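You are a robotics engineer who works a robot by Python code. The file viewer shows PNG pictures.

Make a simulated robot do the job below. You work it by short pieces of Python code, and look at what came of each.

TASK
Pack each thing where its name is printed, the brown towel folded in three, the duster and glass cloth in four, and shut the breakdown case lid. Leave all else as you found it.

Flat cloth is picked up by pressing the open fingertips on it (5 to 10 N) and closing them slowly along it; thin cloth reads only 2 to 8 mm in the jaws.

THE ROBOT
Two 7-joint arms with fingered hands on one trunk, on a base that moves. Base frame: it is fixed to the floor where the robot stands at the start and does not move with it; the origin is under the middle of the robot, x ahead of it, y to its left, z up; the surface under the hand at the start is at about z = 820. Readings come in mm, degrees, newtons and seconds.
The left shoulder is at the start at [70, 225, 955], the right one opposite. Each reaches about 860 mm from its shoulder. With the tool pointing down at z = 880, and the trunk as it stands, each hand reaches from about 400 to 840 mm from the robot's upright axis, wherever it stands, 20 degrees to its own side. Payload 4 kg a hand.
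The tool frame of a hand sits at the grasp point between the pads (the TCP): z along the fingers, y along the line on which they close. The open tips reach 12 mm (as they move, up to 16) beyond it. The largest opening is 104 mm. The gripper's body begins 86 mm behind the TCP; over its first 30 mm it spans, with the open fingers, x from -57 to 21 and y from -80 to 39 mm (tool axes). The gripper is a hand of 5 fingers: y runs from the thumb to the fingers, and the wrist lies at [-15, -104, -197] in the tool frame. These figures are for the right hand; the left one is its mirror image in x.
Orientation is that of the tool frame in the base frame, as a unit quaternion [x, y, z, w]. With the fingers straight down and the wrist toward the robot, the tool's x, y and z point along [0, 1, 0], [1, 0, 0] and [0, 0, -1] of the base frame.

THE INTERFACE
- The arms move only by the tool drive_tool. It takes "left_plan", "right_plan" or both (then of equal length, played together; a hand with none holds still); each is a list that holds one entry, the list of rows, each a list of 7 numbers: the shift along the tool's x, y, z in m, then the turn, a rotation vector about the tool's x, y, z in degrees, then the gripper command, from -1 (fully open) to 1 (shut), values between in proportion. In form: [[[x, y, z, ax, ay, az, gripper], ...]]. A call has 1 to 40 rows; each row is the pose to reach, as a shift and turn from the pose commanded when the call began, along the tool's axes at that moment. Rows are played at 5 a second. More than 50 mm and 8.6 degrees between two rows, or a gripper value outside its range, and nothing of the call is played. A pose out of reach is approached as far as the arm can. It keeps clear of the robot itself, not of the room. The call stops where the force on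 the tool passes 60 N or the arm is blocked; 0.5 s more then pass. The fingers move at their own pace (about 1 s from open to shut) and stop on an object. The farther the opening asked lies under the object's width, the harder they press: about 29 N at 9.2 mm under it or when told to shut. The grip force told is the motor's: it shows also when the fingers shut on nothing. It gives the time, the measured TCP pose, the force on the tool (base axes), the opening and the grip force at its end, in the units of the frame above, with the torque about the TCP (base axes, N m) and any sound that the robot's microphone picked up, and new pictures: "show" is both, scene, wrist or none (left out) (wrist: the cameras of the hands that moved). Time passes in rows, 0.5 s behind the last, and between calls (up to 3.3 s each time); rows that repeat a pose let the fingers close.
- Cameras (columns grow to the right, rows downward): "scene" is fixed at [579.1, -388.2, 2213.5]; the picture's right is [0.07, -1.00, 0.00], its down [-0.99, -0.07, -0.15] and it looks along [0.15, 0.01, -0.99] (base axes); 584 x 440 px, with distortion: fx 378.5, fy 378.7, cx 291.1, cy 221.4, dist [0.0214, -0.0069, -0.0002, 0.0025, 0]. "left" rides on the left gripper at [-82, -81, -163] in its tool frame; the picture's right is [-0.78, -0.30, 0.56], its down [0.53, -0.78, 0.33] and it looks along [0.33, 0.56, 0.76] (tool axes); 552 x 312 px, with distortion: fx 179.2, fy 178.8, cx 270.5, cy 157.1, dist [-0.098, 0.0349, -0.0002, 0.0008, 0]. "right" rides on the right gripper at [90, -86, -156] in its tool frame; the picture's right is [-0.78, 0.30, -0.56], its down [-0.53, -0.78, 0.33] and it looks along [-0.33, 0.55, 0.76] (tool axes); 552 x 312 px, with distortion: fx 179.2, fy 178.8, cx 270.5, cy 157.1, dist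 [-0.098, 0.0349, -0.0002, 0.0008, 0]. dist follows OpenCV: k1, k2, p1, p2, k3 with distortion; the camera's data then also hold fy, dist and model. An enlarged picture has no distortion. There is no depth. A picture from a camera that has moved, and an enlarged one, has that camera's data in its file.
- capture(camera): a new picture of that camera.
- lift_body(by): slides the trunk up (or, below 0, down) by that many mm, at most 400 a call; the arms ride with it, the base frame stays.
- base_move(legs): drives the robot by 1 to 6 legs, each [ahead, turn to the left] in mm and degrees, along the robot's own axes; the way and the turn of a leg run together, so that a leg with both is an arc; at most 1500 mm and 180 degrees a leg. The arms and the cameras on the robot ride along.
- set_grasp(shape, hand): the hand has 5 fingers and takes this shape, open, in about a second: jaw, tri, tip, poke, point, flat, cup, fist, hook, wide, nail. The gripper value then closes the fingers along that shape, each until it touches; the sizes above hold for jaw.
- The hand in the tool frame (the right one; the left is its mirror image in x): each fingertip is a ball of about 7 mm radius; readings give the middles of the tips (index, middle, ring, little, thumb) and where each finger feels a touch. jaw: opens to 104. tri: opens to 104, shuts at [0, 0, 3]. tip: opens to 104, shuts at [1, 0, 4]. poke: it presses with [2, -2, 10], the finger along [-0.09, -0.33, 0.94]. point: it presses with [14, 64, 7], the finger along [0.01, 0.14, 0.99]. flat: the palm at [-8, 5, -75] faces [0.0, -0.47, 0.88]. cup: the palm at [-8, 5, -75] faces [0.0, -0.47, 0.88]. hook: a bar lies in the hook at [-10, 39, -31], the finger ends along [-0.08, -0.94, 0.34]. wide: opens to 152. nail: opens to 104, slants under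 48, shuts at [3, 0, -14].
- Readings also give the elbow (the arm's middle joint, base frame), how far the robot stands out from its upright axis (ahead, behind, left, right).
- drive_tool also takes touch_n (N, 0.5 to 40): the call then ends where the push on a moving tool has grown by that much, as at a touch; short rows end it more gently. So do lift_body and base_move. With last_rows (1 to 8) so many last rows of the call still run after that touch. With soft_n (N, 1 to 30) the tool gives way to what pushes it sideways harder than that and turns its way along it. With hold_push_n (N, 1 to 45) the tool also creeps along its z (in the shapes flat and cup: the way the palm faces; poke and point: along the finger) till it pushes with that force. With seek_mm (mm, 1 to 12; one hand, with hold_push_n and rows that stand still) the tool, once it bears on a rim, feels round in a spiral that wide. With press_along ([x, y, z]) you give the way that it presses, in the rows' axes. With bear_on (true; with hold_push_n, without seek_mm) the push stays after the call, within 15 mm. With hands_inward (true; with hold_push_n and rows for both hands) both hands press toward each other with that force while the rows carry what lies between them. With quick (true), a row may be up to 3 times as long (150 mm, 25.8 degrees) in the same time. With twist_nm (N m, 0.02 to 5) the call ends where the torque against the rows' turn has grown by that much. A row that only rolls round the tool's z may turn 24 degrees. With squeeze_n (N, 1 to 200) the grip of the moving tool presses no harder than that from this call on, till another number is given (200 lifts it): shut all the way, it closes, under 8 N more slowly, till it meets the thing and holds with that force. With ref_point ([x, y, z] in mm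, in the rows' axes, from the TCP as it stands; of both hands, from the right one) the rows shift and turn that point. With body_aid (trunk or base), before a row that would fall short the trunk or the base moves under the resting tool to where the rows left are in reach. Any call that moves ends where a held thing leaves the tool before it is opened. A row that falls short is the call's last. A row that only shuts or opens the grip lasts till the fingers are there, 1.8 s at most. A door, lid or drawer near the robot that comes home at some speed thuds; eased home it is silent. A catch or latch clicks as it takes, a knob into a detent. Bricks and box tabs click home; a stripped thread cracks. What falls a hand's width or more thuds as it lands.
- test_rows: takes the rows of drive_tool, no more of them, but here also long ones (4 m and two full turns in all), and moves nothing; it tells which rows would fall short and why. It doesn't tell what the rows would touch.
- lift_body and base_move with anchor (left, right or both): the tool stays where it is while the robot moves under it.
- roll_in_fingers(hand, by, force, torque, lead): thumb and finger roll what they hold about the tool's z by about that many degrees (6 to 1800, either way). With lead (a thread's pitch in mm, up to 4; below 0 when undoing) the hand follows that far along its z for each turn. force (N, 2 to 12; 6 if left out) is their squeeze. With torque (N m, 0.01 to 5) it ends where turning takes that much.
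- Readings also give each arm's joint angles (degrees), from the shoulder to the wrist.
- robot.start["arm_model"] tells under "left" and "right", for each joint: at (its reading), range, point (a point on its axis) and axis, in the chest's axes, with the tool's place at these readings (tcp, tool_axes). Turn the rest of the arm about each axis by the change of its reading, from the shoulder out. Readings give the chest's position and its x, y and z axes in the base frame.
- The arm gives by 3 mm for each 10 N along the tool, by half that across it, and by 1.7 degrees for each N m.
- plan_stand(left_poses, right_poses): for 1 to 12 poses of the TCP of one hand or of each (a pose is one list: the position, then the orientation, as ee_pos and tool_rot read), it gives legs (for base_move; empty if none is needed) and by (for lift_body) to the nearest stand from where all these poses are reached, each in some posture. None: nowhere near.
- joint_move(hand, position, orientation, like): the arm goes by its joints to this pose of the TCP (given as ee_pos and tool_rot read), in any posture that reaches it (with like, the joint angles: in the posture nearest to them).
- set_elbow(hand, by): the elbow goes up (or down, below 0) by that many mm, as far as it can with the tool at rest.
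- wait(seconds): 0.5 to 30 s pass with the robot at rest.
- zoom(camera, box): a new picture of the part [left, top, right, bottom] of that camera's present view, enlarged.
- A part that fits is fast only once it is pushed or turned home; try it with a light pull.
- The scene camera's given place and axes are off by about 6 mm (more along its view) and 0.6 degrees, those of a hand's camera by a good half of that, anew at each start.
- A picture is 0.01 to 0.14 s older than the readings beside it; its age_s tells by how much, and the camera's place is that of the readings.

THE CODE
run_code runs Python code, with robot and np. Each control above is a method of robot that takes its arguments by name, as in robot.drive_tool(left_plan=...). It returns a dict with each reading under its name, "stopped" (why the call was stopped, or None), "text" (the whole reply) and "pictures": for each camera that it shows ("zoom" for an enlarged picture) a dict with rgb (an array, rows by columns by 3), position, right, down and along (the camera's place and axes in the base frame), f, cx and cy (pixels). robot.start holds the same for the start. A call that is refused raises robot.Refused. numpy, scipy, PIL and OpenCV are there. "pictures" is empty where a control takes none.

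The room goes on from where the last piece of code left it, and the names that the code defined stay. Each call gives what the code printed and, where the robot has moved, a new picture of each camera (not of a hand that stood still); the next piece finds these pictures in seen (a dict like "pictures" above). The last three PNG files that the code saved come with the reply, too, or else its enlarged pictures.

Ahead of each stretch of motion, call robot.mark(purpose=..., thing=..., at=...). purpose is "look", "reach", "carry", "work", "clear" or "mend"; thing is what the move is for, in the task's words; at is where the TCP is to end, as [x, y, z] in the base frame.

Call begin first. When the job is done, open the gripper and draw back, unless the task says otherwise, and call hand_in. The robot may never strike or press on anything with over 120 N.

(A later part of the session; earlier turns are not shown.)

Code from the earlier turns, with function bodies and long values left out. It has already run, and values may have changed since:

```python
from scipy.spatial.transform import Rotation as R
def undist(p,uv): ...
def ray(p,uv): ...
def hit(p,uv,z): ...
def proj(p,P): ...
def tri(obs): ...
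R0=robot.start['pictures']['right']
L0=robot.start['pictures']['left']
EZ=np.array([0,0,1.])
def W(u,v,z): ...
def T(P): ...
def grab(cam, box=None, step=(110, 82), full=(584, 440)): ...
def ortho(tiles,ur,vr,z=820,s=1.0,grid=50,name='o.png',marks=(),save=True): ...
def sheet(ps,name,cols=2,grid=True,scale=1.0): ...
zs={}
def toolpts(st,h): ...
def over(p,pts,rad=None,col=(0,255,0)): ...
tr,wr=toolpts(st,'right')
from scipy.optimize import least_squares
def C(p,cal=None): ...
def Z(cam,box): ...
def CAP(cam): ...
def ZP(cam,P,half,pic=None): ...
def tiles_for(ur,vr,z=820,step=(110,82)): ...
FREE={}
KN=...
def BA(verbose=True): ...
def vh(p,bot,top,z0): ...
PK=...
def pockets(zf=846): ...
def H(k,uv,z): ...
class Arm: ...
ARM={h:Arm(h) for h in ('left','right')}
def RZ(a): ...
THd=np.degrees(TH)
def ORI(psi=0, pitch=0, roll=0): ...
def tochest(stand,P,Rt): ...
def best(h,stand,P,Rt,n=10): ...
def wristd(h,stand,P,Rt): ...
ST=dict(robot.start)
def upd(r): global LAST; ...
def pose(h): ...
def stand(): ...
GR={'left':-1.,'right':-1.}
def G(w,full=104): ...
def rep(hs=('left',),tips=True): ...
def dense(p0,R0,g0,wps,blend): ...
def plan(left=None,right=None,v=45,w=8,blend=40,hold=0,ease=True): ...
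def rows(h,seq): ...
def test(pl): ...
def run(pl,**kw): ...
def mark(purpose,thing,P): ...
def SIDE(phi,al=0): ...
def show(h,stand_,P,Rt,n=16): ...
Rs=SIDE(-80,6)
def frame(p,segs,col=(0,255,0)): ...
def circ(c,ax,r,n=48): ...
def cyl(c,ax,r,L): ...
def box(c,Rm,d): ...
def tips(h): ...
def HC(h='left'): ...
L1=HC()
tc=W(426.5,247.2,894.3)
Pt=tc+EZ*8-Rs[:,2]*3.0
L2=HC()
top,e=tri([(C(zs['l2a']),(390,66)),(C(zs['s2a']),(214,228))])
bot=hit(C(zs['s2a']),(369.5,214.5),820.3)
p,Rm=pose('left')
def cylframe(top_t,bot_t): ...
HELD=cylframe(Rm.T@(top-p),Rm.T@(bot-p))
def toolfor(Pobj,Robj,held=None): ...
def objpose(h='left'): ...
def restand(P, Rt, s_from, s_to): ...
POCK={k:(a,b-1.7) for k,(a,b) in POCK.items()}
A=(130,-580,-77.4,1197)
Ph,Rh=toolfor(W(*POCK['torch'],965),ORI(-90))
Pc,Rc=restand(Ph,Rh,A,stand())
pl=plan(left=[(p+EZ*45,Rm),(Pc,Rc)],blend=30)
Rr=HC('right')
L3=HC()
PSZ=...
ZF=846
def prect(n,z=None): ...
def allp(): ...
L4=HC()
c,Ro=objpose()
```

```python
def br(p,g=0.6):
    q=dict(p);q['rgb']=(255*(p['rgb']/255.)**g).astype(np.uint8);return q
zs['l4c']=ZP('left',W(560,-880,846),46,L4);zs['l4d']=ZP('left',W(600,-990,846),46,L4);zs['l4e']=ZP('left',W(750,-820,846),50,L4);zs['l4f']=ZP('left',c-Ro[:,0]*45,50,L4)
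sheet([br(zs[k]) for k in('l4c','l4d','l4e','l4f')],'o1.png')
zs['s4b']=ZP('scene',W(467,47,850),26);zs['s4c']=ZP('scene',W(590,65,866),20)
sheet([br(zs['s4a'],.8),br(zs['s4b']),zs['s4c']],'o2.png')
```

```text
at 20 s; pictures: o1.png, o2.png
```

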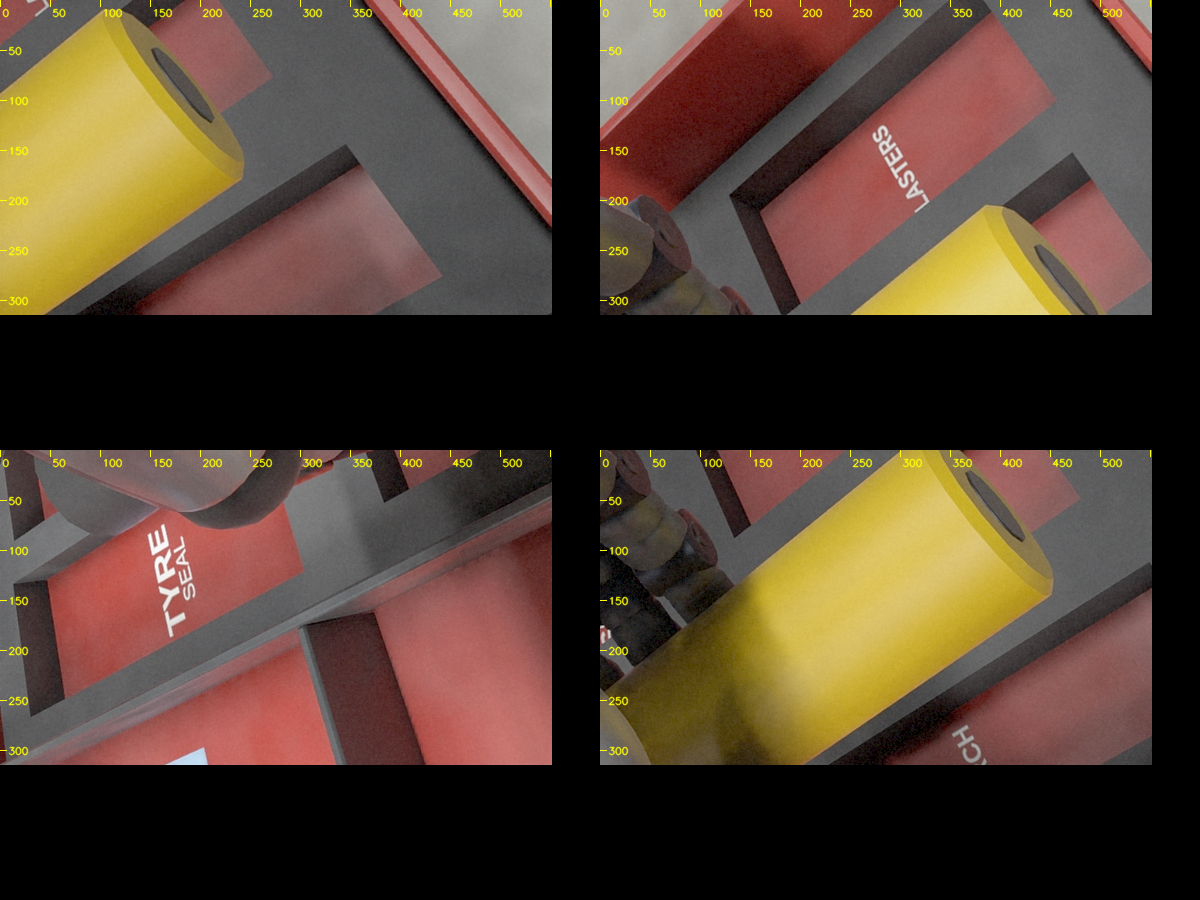

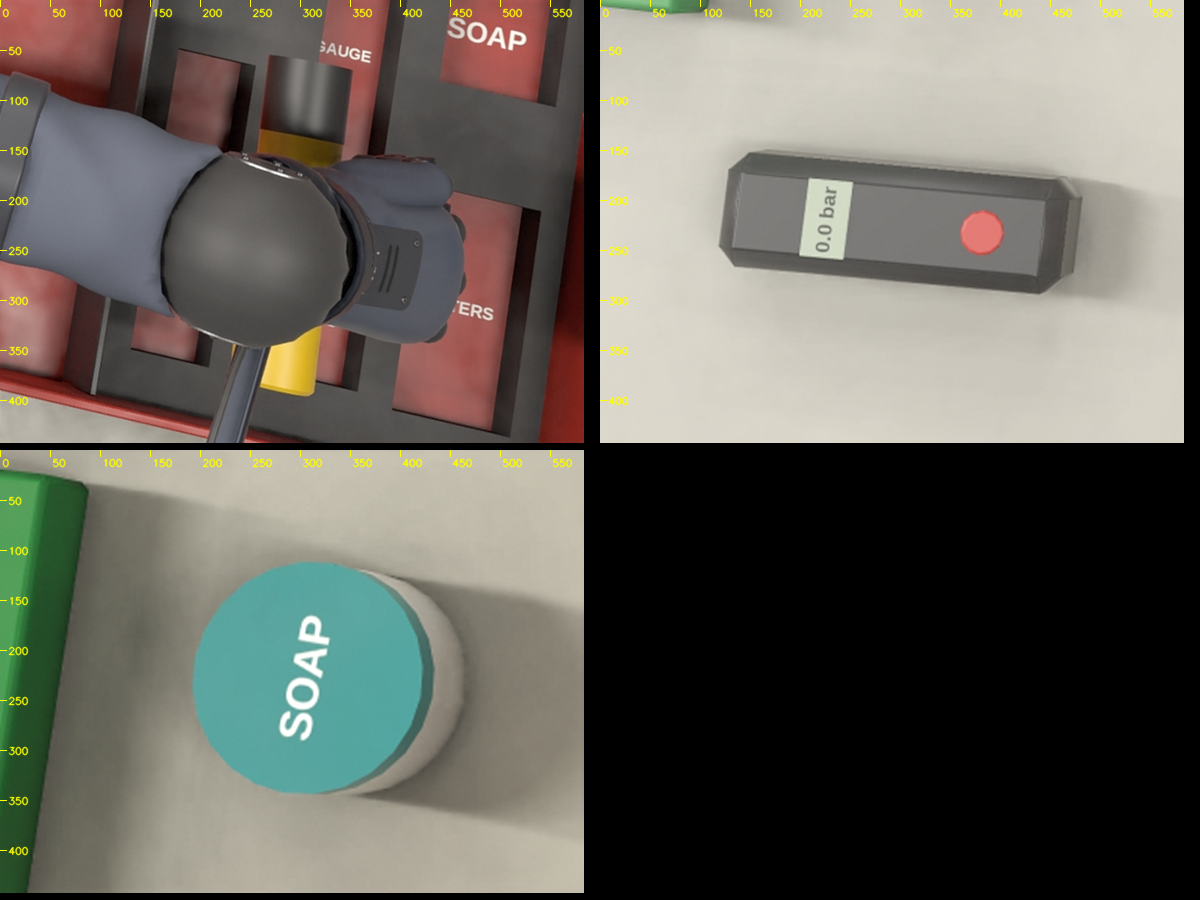

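```python
zk=(846,1.5)
FREE['torchNR']=dict(obs=[(zs['s_k3'],(115,385),.6),(zs['l4c'],(346,144),.5)],z=zk)
FREE['torchNL']=dict(obs=[(zs['s_k3'],(33,366),.6),(zs['l4c'],(442,276),.5)],z=zk)
FREE['torchFL']=dict(obs=[(zs['s_k3'],(84,44),.6),(zs['l4e'],(385,53),.7)],z=zk)
FREE['fusNL']=dict(obs=[(zs['s_k3'],(175,387),.6),(zs['l4c'],(272,76),.6)],z=zk)
FREE['fusNR']=dict(obs=[(zs['s_k3'],(274,410),.6),(zs['l4d'],(473,152),.6)],z=zk)
FREE['plFR']=dict(obs=[(zs['s_k3'],(471,218),.6),(zs['l4d'],(129,195),.6)],z=zk)
FREE['plNL']=dict(obs=[(zs['s_k3'],(312,429),.6),(zs['l4d'],(456,100),.6)],z=zk)
FREE['tyFL']=dict(obs=[(zs['s_k4'],(88,47),.6),(zs['l4e'],(31,267),1)],z=zk)
FREE['tyFR']=dict(obs=[(zs['s_k4'],(194,69),.6),(zs['l4e'],(13,133),1)],z=zk)
FREE['tyNL']=dict(obs=[(zs['s_k4'],(36,369),.6),(zs['l4e'],(303,120),1)],z=zk)
FREE['gbtn']['obs'].append((zs['s4b'],(382,232),.6))
FREE['soap']['obs'][1]=(zs['s4c'],(308,227),.6)
KN.append((zs['s4a'],(256,250),toolpts(ST,'left')[1],1.0))
BA();pockets()
def fitcyl(edges,pts,ends,c0,a0,r0,L0_,prior=()):
    # edges: silhouette points; pts: (pic,uv,s) centre of an end face, s=-1/+1; ends: (pic,uv,s) points on an end's rim outline
    a0=np.array(a0);e1=np.cross(a0,[.1,.2,.97]);e1/=np.linalg.norm(e1);e2=np.cross(a0,e1)
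    def un(x): a=a0+x[3]*e1/100+x[4]*e2/100;return c0+x[:3],a/np.linalg.norm(a),r0+x[5],L0_+x[6]
    def f(x):
        c,a,r,L=un(x);o=list(x/[10,10,10,8,8,.7,1.])
        for p,uv in edges:
            p=C(p);d=ray(p,uv)[0];n=np.cross(d,a);n/=np.linalg.norm(n);o.append((abs((c-p['position'])@n)-r)/.4)
        for p,uv,s_ in pts:
            p=C(p);d=ray(p,uv)[0];o+=list(np.cross(c+a*s_*L/2-p['position'],d)/.4)
        for p,uv,s_ in ends:
            p=C(p);d=ray(p,uv)[0];Q=circ(c+a*s_*L/2,a,r-1,360)-p['position'];o.append(np.linalg.norm(np.cross(Q,d),axis=1).min()/.7)
        for P,dist in prior: o.append((np.linalg.norm(np.cross(P-c,a))-r-dist)/1.)
        return np.array(o)
    so=least_squares(f,np.zeros(7),diff_step=None);print('res',np.round(so.fun[7:],1));return un(so.x)
c,Ro=objpose();p,Rm=pose('left')
cf,af,rf,Lf=fitcyl([(zs['l4f'],(304,8)),(zs['l4f'],(30,216)),(zs['l4f'],(446,150)),(zs['l4f'],(213,310)),(zs['s4a'],(268,60)),(zs['s4a'],(352,73)),(zs['s4a'],(259,130)),(zs['s4a'],(344,142)),(zs['s4a'],(314,388))],[(zs['l4c'],(183,85),-1)],[(zs['s4a'],(310,59),1),(zs['s4a'],(275,392),-1)],c,Ro[:,0],17.5,148.5)
print(T(c),T(cf),T(af).round(3).tolist(),rf,Lf)
print('in tool',Rm.T@(cf-p),(Rm.T@af).round(3).tolist())
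```

```text
known left (298, 168) [-1.5 -0.1]
known scene (256, 250) [-4.7 -0.1]
pl0 [573.5 183.2 856.1] [0.8 0.2 0.2 0.6]
pl1 [578.9 145.8 855.6] [0.7 0.5 1.3 2. ]
pl2 [560.4 142.9 854.8] [0.3 0.4 0.5 0.2]
pl3 [555.7 180.8 855.7] [0.2 0.2 0.6 1.2]
bu0 [ 477.4 -223.6  865.1] [0.4 0.4]
bu1 [ 493.3 -258.4  865.2] [0.1 0.1]
bu2 [ 476.8 -265.8  865.6] [0.1 0.1]
bu3 [ 460.6 -231.2  865.8] [0.1 0.1]
torch [426.3 246.4 969.4] [0.4 0.3 0.4]
soap [590.6  63.6 864. ] [0.1 0.1]
tabFL [341.7 420.1 819.6] [0.5 0.5]
matL [732.3 417.2 819.4] [0.1 0.3 0.4]
twFL [ 664.7 -547.5  826.1] [0. 0.]
twNR [ 619.9 -697.3  825.7] [0.1 0.4]
caseFLtop [ 513.8 -434.5  894.2] [0.2 0.9 0.8]
caseFLbot [ 514.2 -433.8  821.2] [0.  0.1]
gbtn [470.5  17.1 851.1] [0.7 0.4 0.2]
caseBLtop [ 925.8 -437.5  893.4] [0.7 3.5]
lidBL [ 937.2 -434.8  907.1] [2.3 5.2]
torchNR [ 541.8 -870.9  846.1] [0.4 0.3]
torchNL [ 542.  -831.5  846.2] [0.4 0.3]
torchFL [ 695.5 -832.   845.2] [0.3 0.4]
fusNL [ 546.8 -898.5  846.1] [0.1 0.1]
fusNR [ 546.5 -945.7  845.9] [0.1 0.1]
plFR [  654.8 -1024.6   845.4] [0.2 0.3]
plNL [ 541.8 -964.5  845.7] [0.2 0.2]
tyFL [ 900.5 -826.   845.2] [0.2 0.5]
tyFR [ 901.  -879.8  844.9] [0.3 0.9]
tyNL [ 736.8 -825.4  845.6] [0.2 0.6]
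scene [-3.43, -2.18, -17.77, 0.02, -0.26, 0.92]
left [-1.73, -2.39, 1.13, -0.27, -0.03, 0.15]
right [-2.4, 2.11, 4.98, -0.47, -0.23, -0.32]
tyre  [[900.4, -825.6], [900.9, -879.0], [736.8, -878.7], [736.8, -825.0]]
bulbs  [[895.5, -896.5], [895.5, -949.7], [811.6, -949.6], [811.9, -896.3]]
tape  [[892.0, -966.3], [892.6, -1024.2], [834.2, -1024.1], [834.0, -966.4]]
torch  [[695.7, -831.5], [695.8, -871.4], [541.5, -870.6], [541.6, -831.3]]
fuses  [[610.2, -898.9], [610.3, -946.4], [546.6, -945.8], [546.8, -898.5]]
plasters  [[655.0, -965.0], [654.9, -1024.6], [541.9, -964.5]]
gauge [[770.1, -903.0], [770.4, -942.6]] [[656.7, -942.6], [656.9, -903.0]]
soap [[768.0, -965.2], [768.3, -1025.0]] [[708.1, -1024.5], [709.0, -965.5]]
res [-1.1  1.   0.4 -0.5  0.1 -0.1  0.7  0.2 -0.4 -1.   0.4 -0.3  0.6  0.1]
[ 621.4 -848.1  963.3] [ 622.  -846.8  968. ] [0.989, 0.083, 0.122] 17.870950445580384 149.355686759194
in tool [ 9.5 -0.  -1.2] [0.994, -0.103, -0.02]
at 20 s; pictures: none, as the robot has not moved
```

```python
KN[-1]=(zs['s4a'],(247,250),KN[-1][2],1.5)
BA(False);pockets()
print(undist(zs['l2a'],(390,66)).round(4).tolist(),undist(zs['l4c'],(183,85)).round(4).tolist())
ed=[(zs['l4f'],(304,8)),(zs['l4f'],(30,216)),(zs['l4f'],(446,150)),(zs['l4f'],(213,310)),(zs['s4a'],(268,60)),(zs['s4a'],(352,73)),(zs['s4a'],(259,130)),(zs['s4a'],(344,142)),(zs['s4a'],(314,388))]
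tp=tips('left')
cf,af,rf,Lf=fitcyl(ed,[(zs['l4c'],(183,85),-1)],[(zs['s4a'],(310,59),1),(zs['s4a'],(275,392),-1)],c,Ro[:,0],17.5,148.5,prior=[(tp[i],4.5) for i in(0,1,2,4)])
print(T(c),T(cf),T(af).round(3).tolist(),rf,Lf)
print('in tool',Rm.T@(cf-p),(Rm.T@af).round(3).tolist())
def cylsil(p,c,a,r,L):
    n=np.cross(a,c-p['position']);n/=np.linalg.norm(n);return cyl(c,a,r,L)+[[c+s*n*r-a*L/2,c+s*n*r+a*L/2] for s in(-1,1)]
sheet([over(frame(br(C(zs[k])),cylsil(C(zs[k]),cf,af,rf,Lf)),tp,7) for k in('l4f','s4a','l4b')],'o1.png')
```

```text
scene [-1.73, -1.91, -18.4, 0.04, -0.31, 0.93]
left [-1.9, -2.46, 1.28, -0.27, -0.04, 0.16]
right [-2.45, 2.18, 4.98, -0.44, -0.21, -0.3]
tyre  [[900.6, -826.0], [901.1, -879.4], [737.0, -879.0], [737.0, -825.4]]
bulbs  [[895.7, -896.8], [895.7, -950.1], [811.8, -950.0], [812.1, -896.6]]
tape  [[892.2, -966.6], [892.7, -1024.6], [834.4, -1024.3], [834.2, -966.7]]
torch  [[695.9, -831.9], [696.0, -871.7], [541.7, -871.0], [541.8, -831.7]]
fuses  [[610.3, -899.2], [610.5, -946.7], [546.8, -946.0], [547.0, -898.8]]
plasters  [[655.1, -965.3], [655.0, -1024.8], [542.1, -964.8]]
gauge [[770.3, -903.3], [770.6, -942.9]] [[656.9, -942.9], [657.1, -903.3]]
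soap [[768.2, -965.6], [768.5, -1025.2]] [[708.3, -1024.8], [709.2, -965.8]]
[[0.2944, -0.0211]] [[0.3158, -0.0241]]
res [-1.5  0.7  0.2 -0.3  0.2 -0.   0.7  0.4  0.2 -0.9  0.5 -0.3  0.7  0.1 -1.5  0.3  0.8 -0.1]
[ 621.4 -848.1  963.3] [ 622.2 -847.   968.3] [0.992, 0.073, 0.106] 17.848301275275933 149.50772925569748
in tool [ 9.7  0.1 -1.5] [0.996, -0.094, -0.004]
at 20 s; pictures: o1.png
```

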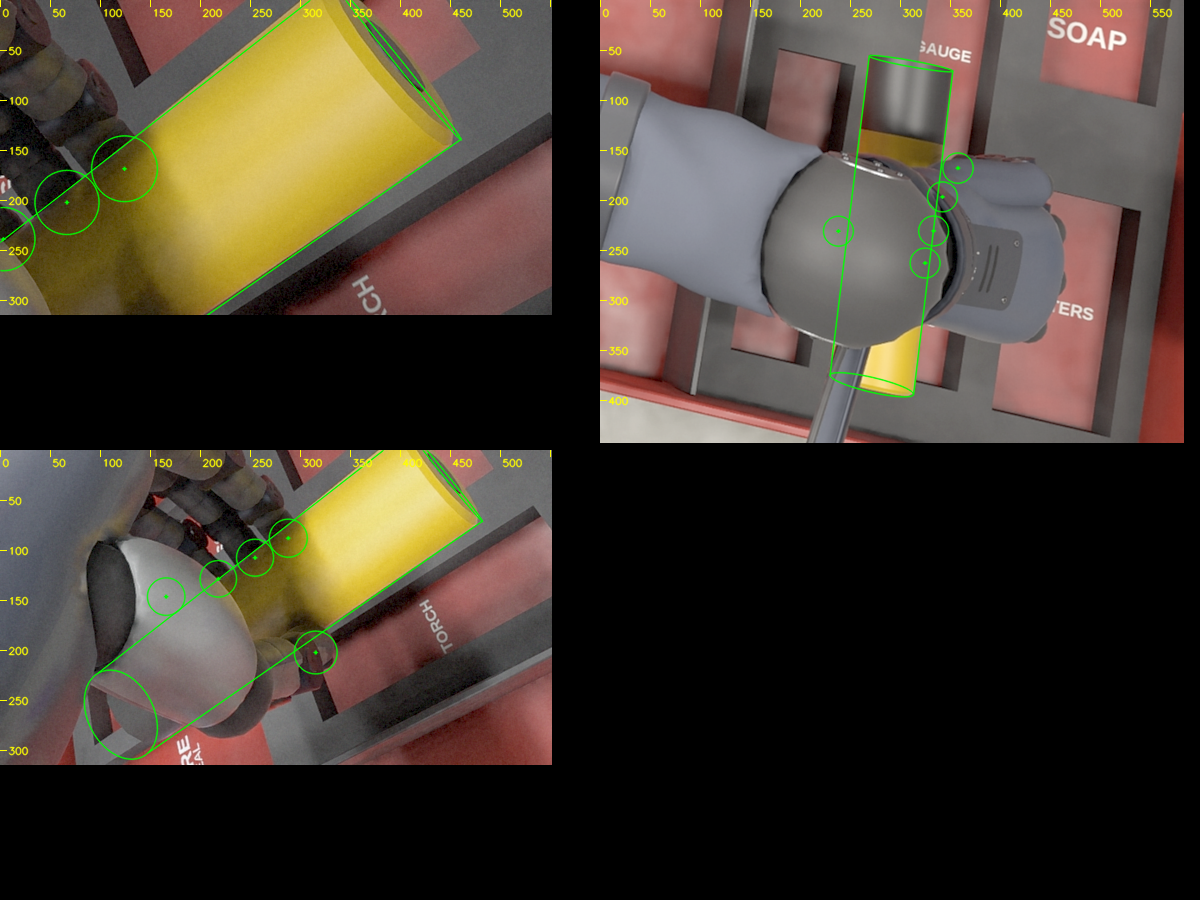

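```python
def setpock():
    global POCK,PSZ
    P={n:T(hit(C(zs[k]),np.array([x for x in c if x is not None],float),845.7)) for n,(k,c) in PK.items()}
    P['gauge']=np.vstack([H('s_k4',[(203,337),(283,354)],845.7),H('s_k3',[(301,176),(219,157)],845.7)])
    P['soap']=np.vstack([H('s_k4',[(328,369),(449,395)],845.7),H('s_k3',[(486,107),(364,78)],845.7)])
    P['plasters']=np.vstack([P['plasters'],P['plasters'][1]+P['plasters'][2]-P['plasters'][0]])
    for n,x in P.items():
        POCK[n]=tuple(x[:,:2].mean(0));PSZ[n]=tuple(2*np.abs(x[:,:2]-x[:,:2].mean(0)).mean(0))
    print({n:np.round(POCK[n]+PSZ[n],1).tolist() for n in POCK})
setpock()
ct=np.array([9.6,0,0.]);at=np.array([.996,-.085,-.015]);HELD=cylframe(ct-at*75,ct+at*75)
Ph,Rh=toolfor(W(*POCK['torch'],871),ORI(-90))
run(plan(left=[(Ph,Rh)],v=35));rep()
L5=HC();c,Ro=objpose()
zs['l5a']=ZP('left',c-Ro[:,0]*50,55,L5);zs['s5a']=ZP('scene',c,36)
sheet([br(zs['l5a']),br(zs['s5a'],.8)]+[frame(br(zs[k]),cylsil(zs[k],c,Ro[:,0],17.7,149.5)+[prect('torch')]) for k in('l5a','s5a')],'o1.png')
```

```text
{'tyre': [819.0, -852.6, 163.9, 53.5], 'bulbs': [853.9, -923.5, 83.8, 53.3], 'tape': [863.4, -995.7, 58.2, 57.8], 'torch': [618.8, -851.7, 154.2, 39.6], 'fuses': [578.6, -922.8, 63.6, 47.4], 'plasters': [598.6, -995.0, 113.1, 59.6], 'gauge': [713.7, -923.2, 113.5, 39.6], 'soap': [738.6, -995.5, 59.6, 59.4]}
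t 21.4 stopped: None stand [130.9, -581.6, -77.1, 1199.5]
left uvz [ 608.5 -848.8  871.6] psi -94.9 z [-0.01, -0.0, -1.0] F [0.3 0.9 0.6] w 28.2 gf 20.0 q [-38, 53, 33, 125, 66, -60, -8] elb [606.0, -438.0, 1040.0]
   tips [[-4.9, 21.7, 4.1], [10.6, 22.2, 3.7], [27.2, 21.6, 1.0], [42.9, 19.6, -12.2], [0.0, -20.9, 2.7]]
    left_touch [[-5.0, 18.1, 3.9], [11.2, 17.0, 4.4], [26.8, 16.3, 1.4], None, [0.2, -16.6, 1.6]]
    left joints allow a turn about the tool's z of [190.0, -80.0]
at 21 s; pictures: scene, left, o1.png
```

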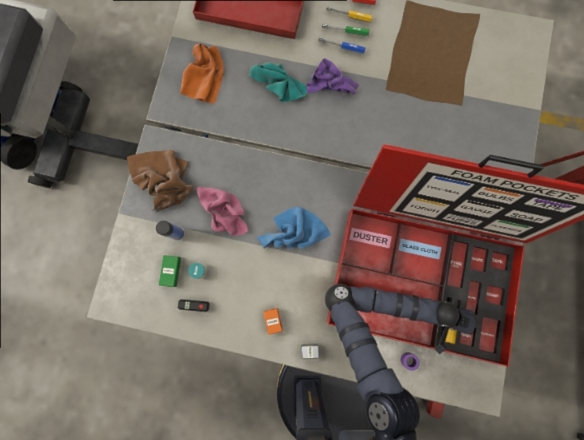

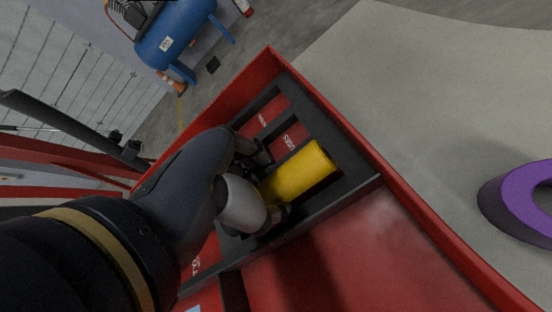

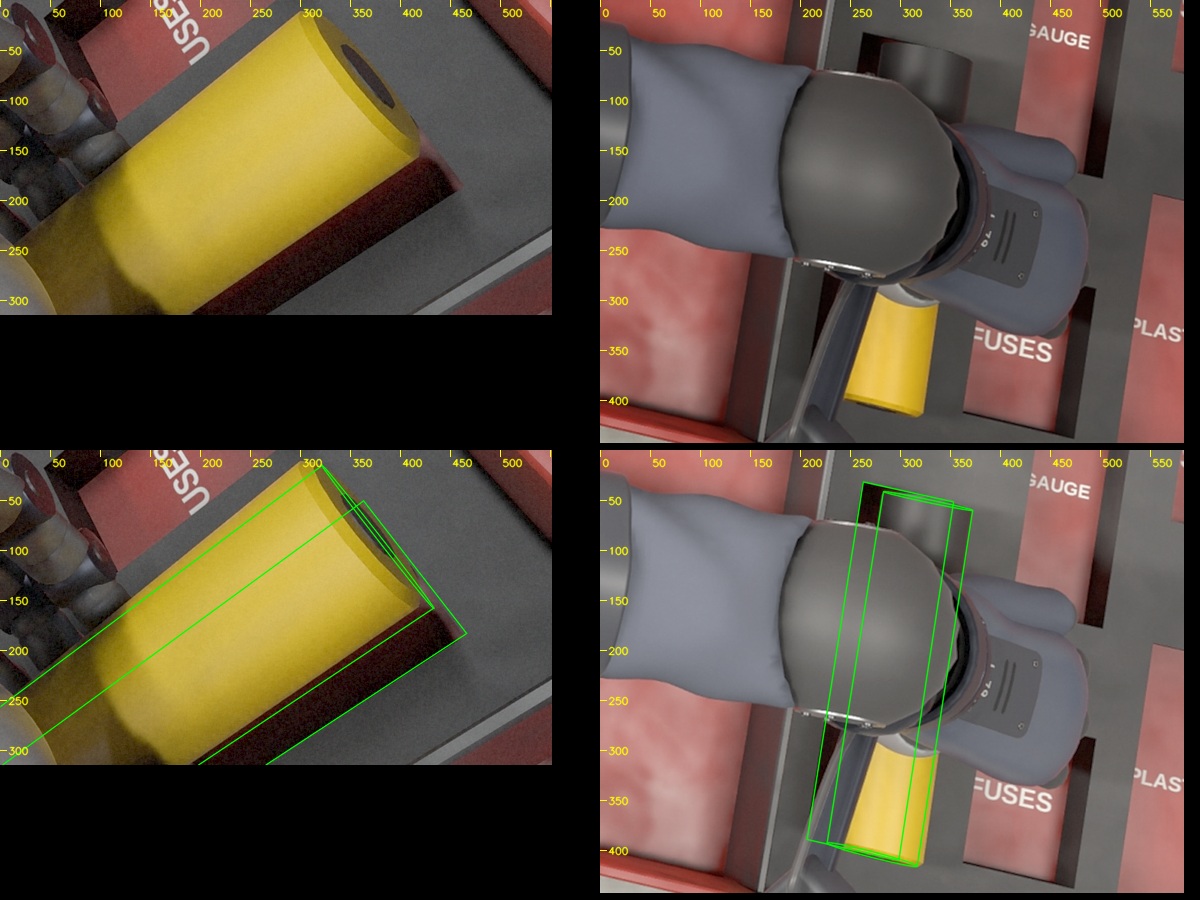

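```python
r=robot.capture(camera='left');print([k for k in r.keys()]);print(r['text'][:300])
def camM(p):
    p=p.get('raw',p);M=np.c_[p['right'],p['down'],p['along']];U_,_,Vt=np.linalg.svd(M);return np.array(p['position'],float),U_@Vt
MOUNT={}
for h,pp in(('left',L0),('right',R0)):
    cp,cM=camM(pp);tp_=np.array(robot.start[h+'_ee_pos']);tR=R.from_quat(robot.start[h+'_tool_rot']).as_matrix();MOUNT[h]=(tR.T@(cp-tp_),tR.T@cM)
def toolfromcam(p):
    cp,cM=camM(p);m,mR=MOUNT[p['cam']];tR=cM@mR.T;return cp-tR@m,tR
for nm,pp in(('L1',L1),('L2',L2),('L3',L3),('L4',L4),('L5',L5)): print(nm,T(toolfromcam(pp)[0]),T(pp['tool'][0]))
for k in('l4a','l4c','l4f','l5a'): print(k,T(toolfromcam(zs[k])[0]))
```

```text
['stopped', 'text', 'taken', 'pictures']
taken
L1 [417.  308.9 914.7] [415.6 311.5 915.6]
L2 [427.  247.6 902.6] [426.2 250.1 903.1]
L3 [ 482.7 -271.   967.2] [ 479.1 -267.2  966.5]
L4 [ 616.5 -850.3  966.4] [ 612.7 -846.6  965.8]
L5 [ 612.3 -853.   871.5] [ 608.5 -848.8  871.6]
l4a [ 616.5 -850.3  966.4]
l4c [ 616.5 -850.3  966.4]
l4f [ 616.5 -850.3  966.4]
l5a [ 612.3 -853.   871.5]
at 21 s; pictures: none, as the robot has not moved
```

```python
L0['tool']=(np.array(robot.start['left_ee_pos']),R.from_quat(robot.start['left_tool_rot']).as_matrix())
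for nm,pp in(('L0',L0),('L1',L1),('L2',L2),('L3',L3),('L4',L4),('L5',L5),('Rr',Rr)):
    cp,cM=camM(pp);tp_,tR=pp['tool'];m,mR=MOUNT[pp['cam']]
    print(nm,np.round(tR.T@(cp-tp_),2).tolist(),np.round(np.degrees(R.from_matrix(tR.T@cM@mR.T).as_rotvec()),2).tolist())
print(MOUNT['right'][0])
print({k:v for k,v in L5['raw'].items() if k!='rgb'})
print({k:v for k,v in seen['left'].items() if k!='rgb'})
print(open('now.json').read()[:300] if False else '')
```

```text
L0 [-82.8, -82.06, -162.07] [0.0, 0.0, 0.0]
L1 [-82.35, -80.65, -159.39] [0.12, 0.02, -0.09]
L2 [-82.72, -81.43, -159.54] [0.06, 0.01, -0.09]
L3 [-79.48, -78.57, -162.09] [-0.07, 0.15, -0.02]
L4 [-79.44, -78.57, -161.89] [0.01, 0.26, 0.1]
L5 [-78.95, -78.54, -161.66] [-0.12, 0.1, -0.02]
Rr [87.54, -76.59, -144.87] [-0.22, 0.02, -0.23]
[  90.6  -85.3 -157.2]
{'position': array([ 407.4, -840.6, 1033.8]), 'right': array([-0.7,  0.5, -0.6]), 'down': array([ 0.7,  0.6, -0.3]), 'along': array([ 0.2, -0.6, -0.8]), 'f': 179.2, 'cx': 270.5, 'cy': 157.1, 'fy': 178.8, 'dist': array([-0.1,  0. , -0. ,  0. ,  0. ]), 'model': 'radial', 'age_s': 0.045, 'cam': 'left'}
{'position': array([ 407.4, -840.6, 1033.8]), 'right': array([-0.7,  0.5, -0.6]), 'down': array([ 0.7,  0.6, -0.3]), 'along': array([ 0.2, -0.6, -0.8]), 'f': 179.2, 'cx': 270.5, 'cy': 157.1, 'fy': 178.8, 'dist': array([-0.1,  0. , -0. ,  0. ,  0. ]), 'model': 'radial', 'age_s': 0.045}
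at 21 s; pictures: none, as the robot has not moved
```

```python
old=dict(ST)
upd(robot.wait(seconds=0.5))
for h in('left','right'):
    print(h,old[h+'_ee_pos'],ST[h+'_ee_pos'],ST[h+'_tool_rot'])
    x,Rm_,P_,A_=ARM[h].fk(ST[h+'_joint angles']);Rc=np.array(ST['chest axes']).T
    print('  fk',np.array(ST['chest position'])+Rc@x)
    pp=HC(h);cp,cM=camM(pp);tp_,tR=pp['tool'];print('  cam',cp,'in tool',tR.T@(cp-tp_))
print(old['chest position'],ST['chest position'],ST['robot x, y, heading'])
print('Rr',Rr['raw']['position'],Rr['tool'][0],'R0',R0['position'],robot.start['right_ee_pos'])
```

```text
left [463.3, -936.0, 871.6] [463.5, -935.7, 871.9] [0.992, -0.124, -0.005, -0.001]
  fk [ 463.2 -935.2  872. ]
  cam [ 407.8 -840.6 1034.3] in tool [ -79.   -78.6 -161.5]
right [-29.3, -1126.2, 1056.0] [-29.3, -1126.2, 1056.0] [0.999, 0.032, 0.001, -0.001]
  fk [  -29.8 -1126.3  1056.4]
  cam [   52.2 -1044.3  1200.6] in tool [  86.9  -76.8 -144.3]
[35.2, -595.1, 1199.5] [35.2, -595.2, 1199.5] [32.1, -595.3, -86.6]
Rr [  14.  -449.6 1201.3] [ -69.  -530.5 1056.1] R0 [ 440.3   -7.1 1212.9] [525.9, -97.5, 1055.7]
at 22 s; pictures: scene
```

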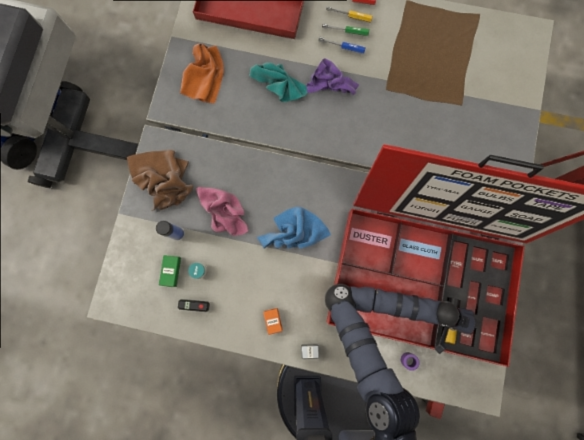

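```python
Rn=HC('right');Ln=HC('left');tr2=tips('right');tl2=tips('left')
zs['r6a']=ZP('right',tr2[4],46,Rn);zs['r6b']=ZP('right',tr2[0],46,Rn);zs['l6a']=ZP('left',tl2[4],46,Ln)
sheet([over(br(zs['r6a']),tr2,7),over(br(zs['r6b']),tr2,7),over(br(Rn),tr2,7),over(br(C(R0)),tr,7),over(br(zs['l6a'],.5),tl2,7),over(C(zs['r_th']),tr,7)],'o1.png')
```

```text
at 22 s; pictures: o1.png
```

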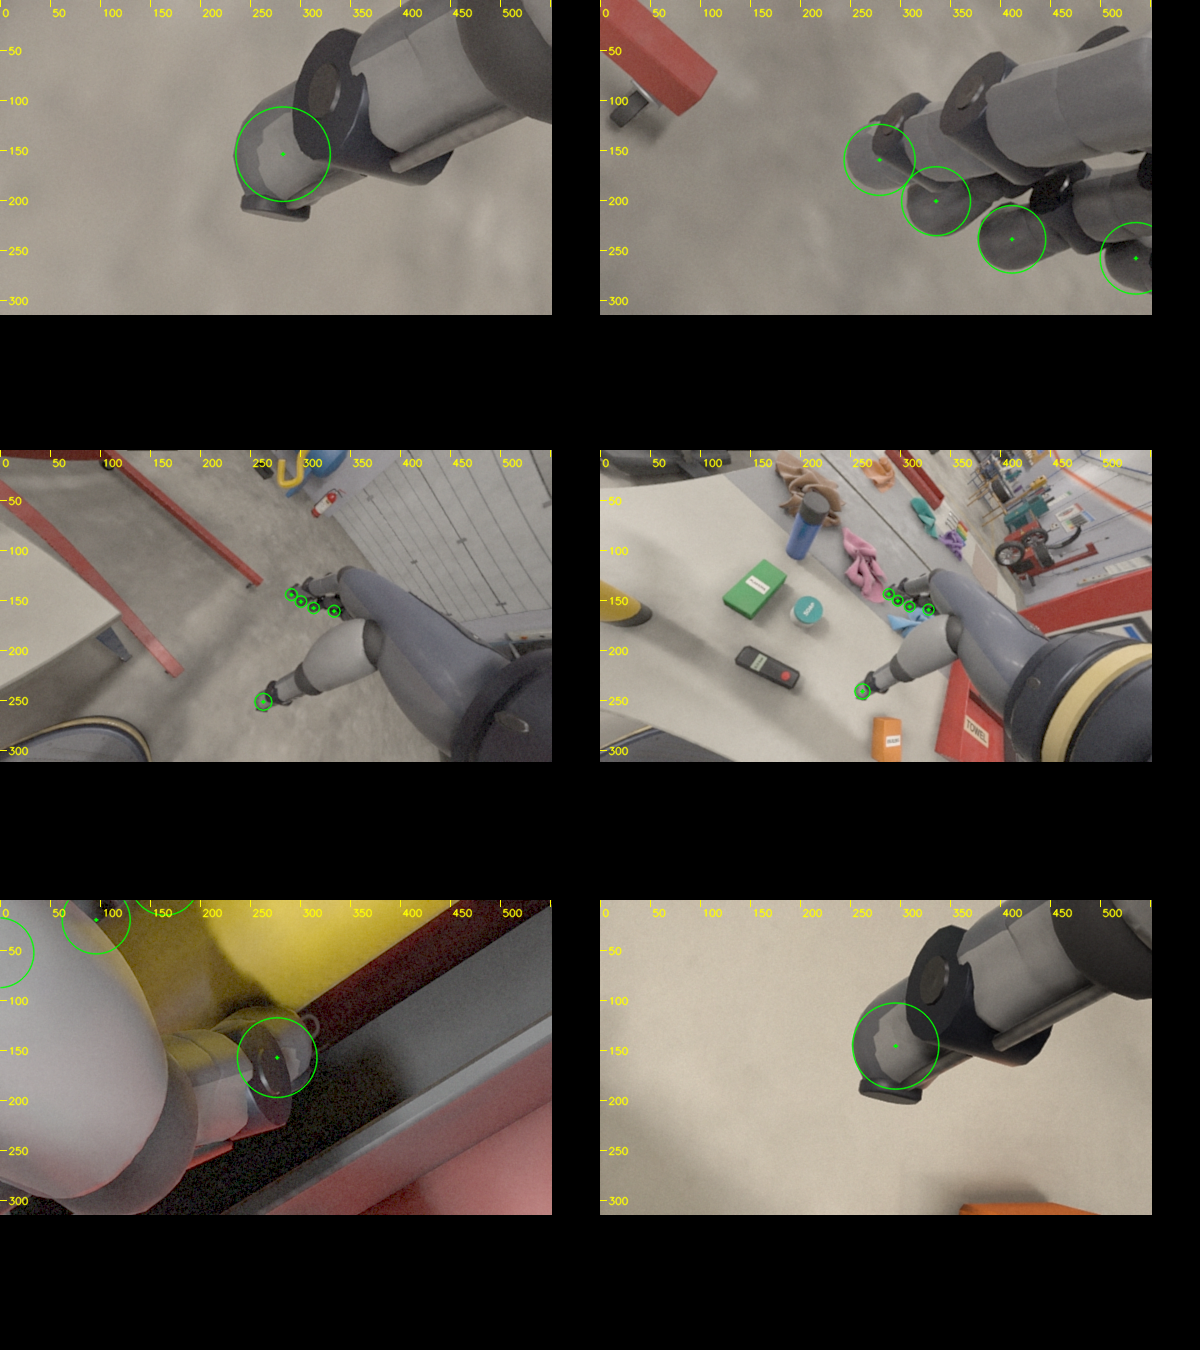

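```python
FREE['torchNL']['obs'].append((zs['l5a'],(462,189),.4))
KN.append((zs['r6a'],(281,153),tr2[4],1));KN.append((zs['r6b'],(280,158),tr2[0],1))
BA(False);setpock()
c,Ro=objpose();p,Rm=pose('left');tp=tips('left')
ed=[(zs['l5a'],(297,14)),(zs['l5a'],(20,240)),(zs['l5a'],(417,157)),(zs['l5a'],(195,310)),(zs['s5a'],(283,45)),(zs['s5a'],(372,63)),(zs['s5a'],(364,118)),(zs['s5a'],(338,306)),(zs['s5a'],(323,408))]
cf,af,rf,Lf=fitcyl(ed,[(zs['l5a'],(368,76),-1)],[(zs['s5a'],(328,46),1),(zs['s5a'],(283,411),-1)],c,Ro[:,0],17.5,149,prior=[(tp[i],4.5) for i in(0,1,2,4)])
print(T(c),T(cf),np.round(T(af),3).tolist(),rf,Lf,'pocket',POCK['torch'])
print('in tool',Rm.T@(cf-p),(Rm.T@af).round(3).tolist())
print('ends',T(cf-af*Lf/2),T(cf+af*Lf/2))
```

```text
scene [-1.79, -1.68, -18.51, 0.06, -0.31, 0.92]
left [-1.59, -2.74, 1.25, -0.31, -0.1, 0.19]
right [-2.35, 2.29, 5.08, -0.43, -0.24, -0.29]
{'tyre': [819.1, -852.6, 163.9, 53.5], 'bulbs': [854.0, -923.5, 83.8, 53.3], 'tape': [863.6, -995.7, 58.2, 57.8], 'torch': [619.0, -851.7, 154.2, 39.6], 'fuses': [578.8, -922.8, 63.6, 47.4], 'plasters': [598.7, -995.0, 113.1, 59.6], 'gauge': [713.9, -923.2, 113.5, 39.6], 'soap': [738.7, -995.5, 59.6, 59.4]}
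res [-0.2 -1.6 -0.3 -0.1  0.1  0.5  0.3  1.   0.5  0.3  0.  -0.   0.6  0.5 -0.9 -0.  -0.2  0.5]
[ 618.2 -849.3  871.8] [ 617.8 -850.   873.1] [0.996, -0.028, -0.088] 17.575287241656014 149.91720110424956 pocket (np.float64(618.9743000449857), np.float64(-851.669157952882))
in tool [ 9.2  0.7 -1.3] [0.995, -0.058, 0.078]
ends [ 543.1 -847.9  879.7] [ 692.4 -852.1  866.5]
at 22 s; pictures: none, as the robot has not moved
```

```python
ct=np.array([9.3,.8,.3]);at=np.array([.996,-.052,.07]);HELD=cylframe(ct-at*75,ct+at*75)
Pa,Ra=toolfor(W(*POCK['torch'],868),ORI(-90));Pb,Rb=toolfor(W(*POCK['torch'],857),ORI(-90))
run({'left':[(Pa,Ra,1),(Pa,Ra,1),((Pa+Pb)/2,Ra,1),(Pb,Rb,1)]},touch_n=7);rep()
c,Ro=objpose();print(T(c))
zs['l6']=ZP('left',c-Ro[:,0]*50,55);zs['s6']=ZP('scene',c,36)
sheet([br(zs['l6']),br(zs['s6'],.8)],'o1.png')
```

```text
t 23.1 stopped: None stand [130.9, -581.7, -77.1, 1199.5]
left uvz [ 610.3 -850.9  856.6] psi -93.2 z [0.07, -0.0, -1.0] F [ 0.5  0.6 -0.4] w 28.2 gf 19.8 q [-38, 52, 29, 126, 56, -59, -4] elb [601.0, -437.0, 1034.0]
   tips [[-4.9, 21.7, 4.1], [10.6, 22.2, 3.7], [27.2, 21.6, 1.0], [42.9, 19.6, -12.2], [0.0, -20.9, 2.7]]
    left_touch [[-5.6, 17.5, 3.4], [11.2, 16.8, 4.2], [27.4, 15.8, 0.8], None, [0.2, -16.4, 2.0]]
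    left joints allow a turn about the tool's z of [200.0, -130.0]
[ 619.6 -852.2  856.9]
at 23 s; pictures: scene, left, o1.png
```

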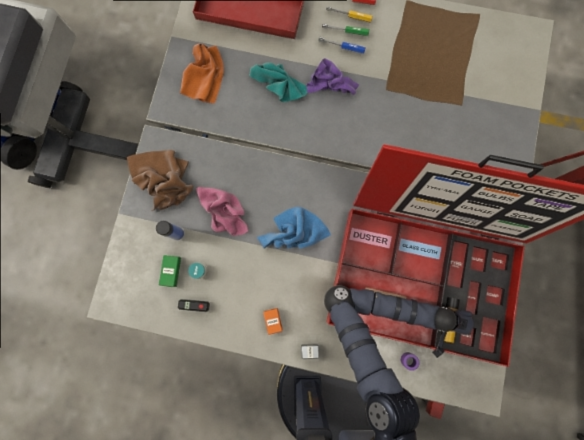

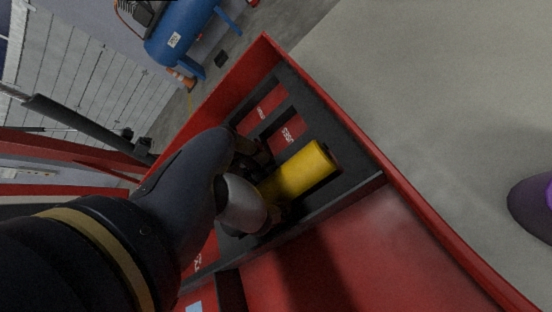

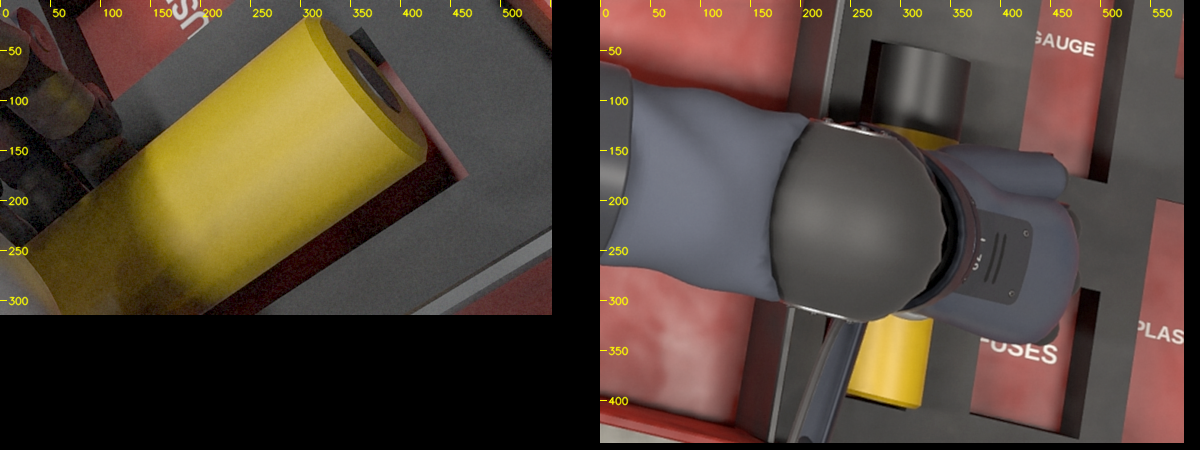

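```python
p,Rm=pose('left');mark('clear','torch',p+EZ*110)
pl=plan(left=[(p+EZ*30,Rm,G(48)),(p+EZ*110,Rm,G(62))]);GR['left']=G(48)
pl['left']=[(p,Rm,G(46)),(p,Rm,G(46))]+[(a,b,G(46)+(G(62)-G(46))*np.clip((a[2]-p[2]-30)/80,0,1)) for a,b,g in pl['left']]
run(pl);rep()
gc=H('s4b',[(141,173),(447,197),(437,276),(132,248)],851);print(gc,gc.mean(0),np.degrees(np.arctan2(*((gc[0]-gc[3]+gc[1]-gc[2])[[1,0]]))),np.degrees(np.arctan2(*((gc[0]-gc[1]+gc[3]-gc[2])[[1,0]])))-90)
def track(h,stand_,seq,q):
    a=ARM[h];Rc=RZ(THd+stand_[2]);worst=99;mx=0
    for P,Rt,*_ in seq:
        q,e=a.ik(*tochest(stand_,P,Rt),q,mar=0);worst=min(worst,a.margin(q));mx=max(mx,e)
    return q,worst,mx,T(Rc@a.fk(q)[2][3]+W(stand_[0],stand_[1],stand_[3]))
def tryturn(h,P,Rt,hds,up=0):
    s=stand()
    for hd in hds:
        s2=(s[0],s[1],hd,s[3]);Pc,Rc=restand(P+EZ*up,Rt,s2,s);seq=plan(**{h:[(Pc,Rc),(Pc-EZ*up,Rc)]})[h]
        q,wm,mx,el=track(h,s,seq,ST[h+'_joint angles']);print(hd,len(seq),'rows',np.round(q).astype(int).tolist(),'margin %.0f err %.0f'%(wm,mx),'elbow z %.0f'%el[2])
tryturn('left',W(467,47,842),ORI(9),range(-50,41,15),up=100)
sheet([br(ZP('scene',W(620,-850,850),36),.8)],'o1.png')
```

```text
t 26.0 stopped: None stand [130.9, -581.5, -77.1, 1200.3]
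left uvz [ 609.9 -849.8  967. ] psi -93.2 z [0.07, -0.0, -1.0] F [-0.9 -0.   0.1] w 60.8 gf 0.1 q [-37, 58, 46, 133, 70, -73, 1] elb [628.0, -452.0, 1064.0]
   tips [[-6.2, 37.9, 3.4], [11.1, 37.5, 4.2], [28.6, 38.0, 0.2], [43.3, 41.1, -11.9], [1.1, -39.1, 3.1]]
    left joints allow a turn about the tool's z of [200.0, -80.0]
[[472.   96.9 851. ]
 [486.   -0.4 851. ]
 [461.5  -3.4 851. ]
 [448.8  93.6 851. ]] [467.   46.7 851. ] 7.598425644910487 7.833994270734934
-50 19 rows [-57, 9, 107, 66, 81, -72, -56] margin 3 err 0 elbow z 1028
-35 16 rows [-51, 16, 95, 82, 75, -72, -45] margin 8 err 0 elbow z 1004
-20 13 rows [-45, 27, 79, 91, 70, -70, -35] margin 11 err 0 elbow z 994
-5 10 rows [-38, 41, 57, 95, 68, -64, -23] margin 13 err 0 elbow z 1006
10 7 rows [-25, 65, 21, 93, 73, -49, -9] margin 16 err 0 elbow z 1071
25 8 rows [-66, 126, 18, 85, 155, -6, -43] margin 0 err 1 elbow z 1264
40 11 rows [-66, 147, 27, 74, 164, -11, -46] margin 0 err 102 elbow z 1299
at 26 s; pictures: scene, left, o1.png
```

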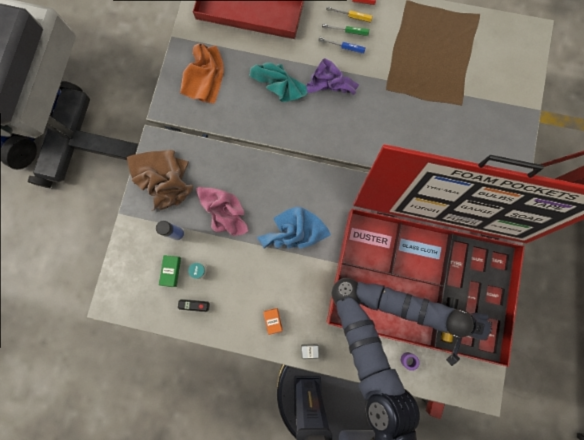

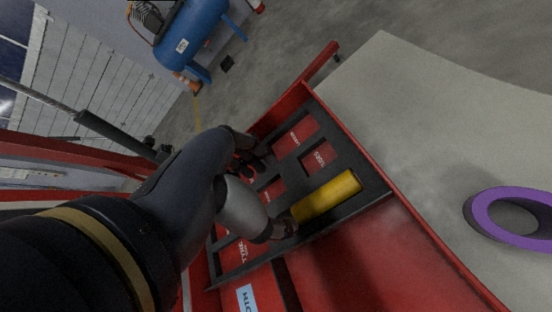

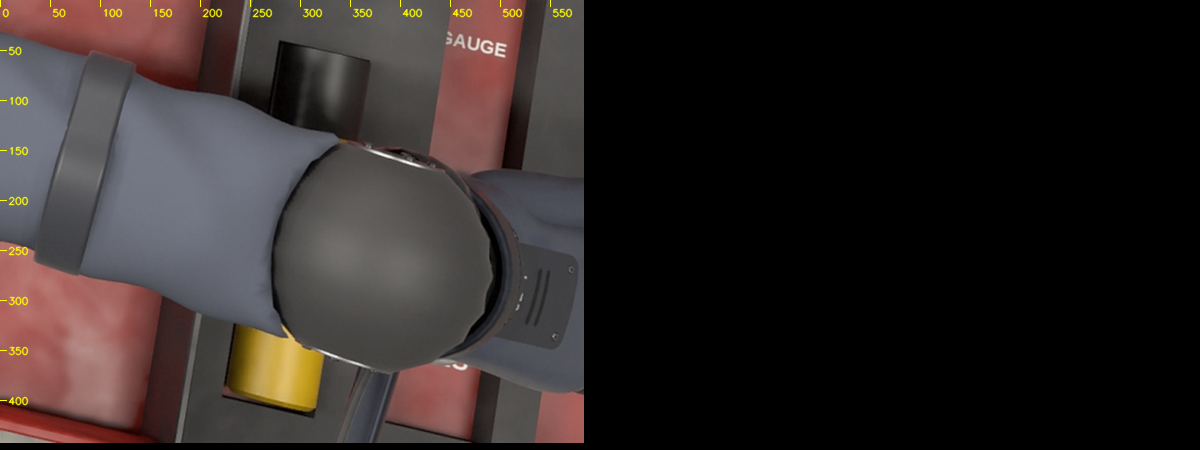

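```python
def turn(hd):
    upd(robot.base_move(legs=[[0,float(hd-stand()[2])]]))
gcen=W(467,46.7,835.5);Rg=ORI(7.8)
mark('reach','gauge',gcen+EZ*6)
turn(-20);rep(('left','right'),False)
# thumb and middle finger straddle the gauge's middle
Pg=gcen-Rg[:,0]*7;Pg[2]=843
pl=plan(left=[(Pg+EZ*110+W(10,-60,0),Rg),(Pg+EZ*45,Rg)],blend=60);test(pl)
run(pl);rep()
gbox=lambda c,Ro:box(c,Ro,(109,35,31))
zs['l7']=ZP('left',gcen+EZ*15,80);zs['s7']=ZP('scene',gcen,36);R7=HC('right')
sheet([over(frame(br(zs['l7'],.8),gbox(gcen,Rg)),tips('left'),7),over(frame(zs['s7'],gbox(gcen,Rg)),tips('left'),7),frame(br(R7,.8),allp())],'o1.png')
```

```text
t 29.0 stopped: None stand [131.0, -582.6, -20.1, 1200.3]
left uvz [ 617.4 -327.1  966.9] psi -35.7 z [0.04, 0.05, -1.0] F [-0.2  0.3 -0.2] w 60.8 gf 0.1 q [-37, 58, 46, 133, 69, -73, 2] elb [294.0, -95.0, 1064.0]
right uvz [ 591.6 -854.7 1055.6] psi -20.0 z [-0.0, 0.0, -1.0] F [-0.   0.9  0.2] w 103.5 gf 0.1 q [88, 37, -78, 116, -123, 92, -105] elb [315.0, -1084.0, 1194.0]
11 rows: every row is in reach
left fingertips at the last pose, as now bent (base frame): [[506.0, -43.0, 884.0], [506.0, -26.0, 884.0], [507.0, -9.0, 888.0], [510.0, 6.0, 900.0], [429.0, -35.0, 885.0]]
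t 31.7 stopped: None stand [130.9, -582.4, -20.1, 1201.0]
left uvz [468.5  40.  888.2] psi 7.5 z [-0.0, -0.0, -1.0] F [ 0.1  0.3 -1.4] w 60.8 gf 0.1 q [-44, 28, 84, 95, 70, -78, -32] elb [150.0, -166.0, 998.0]
   tips [[-6.2, 37.9, 3.4], [11.1, 37.5, 4.2], [28.6, 38.0, 0.2], [43.3, 41.1, -11.9], [1.1, -39.1, 3.1]]
    left joints allow a turn about the tool's z of [150.0, -110.0]
at 32 s; pictures: scene, right, left, o1.png
```

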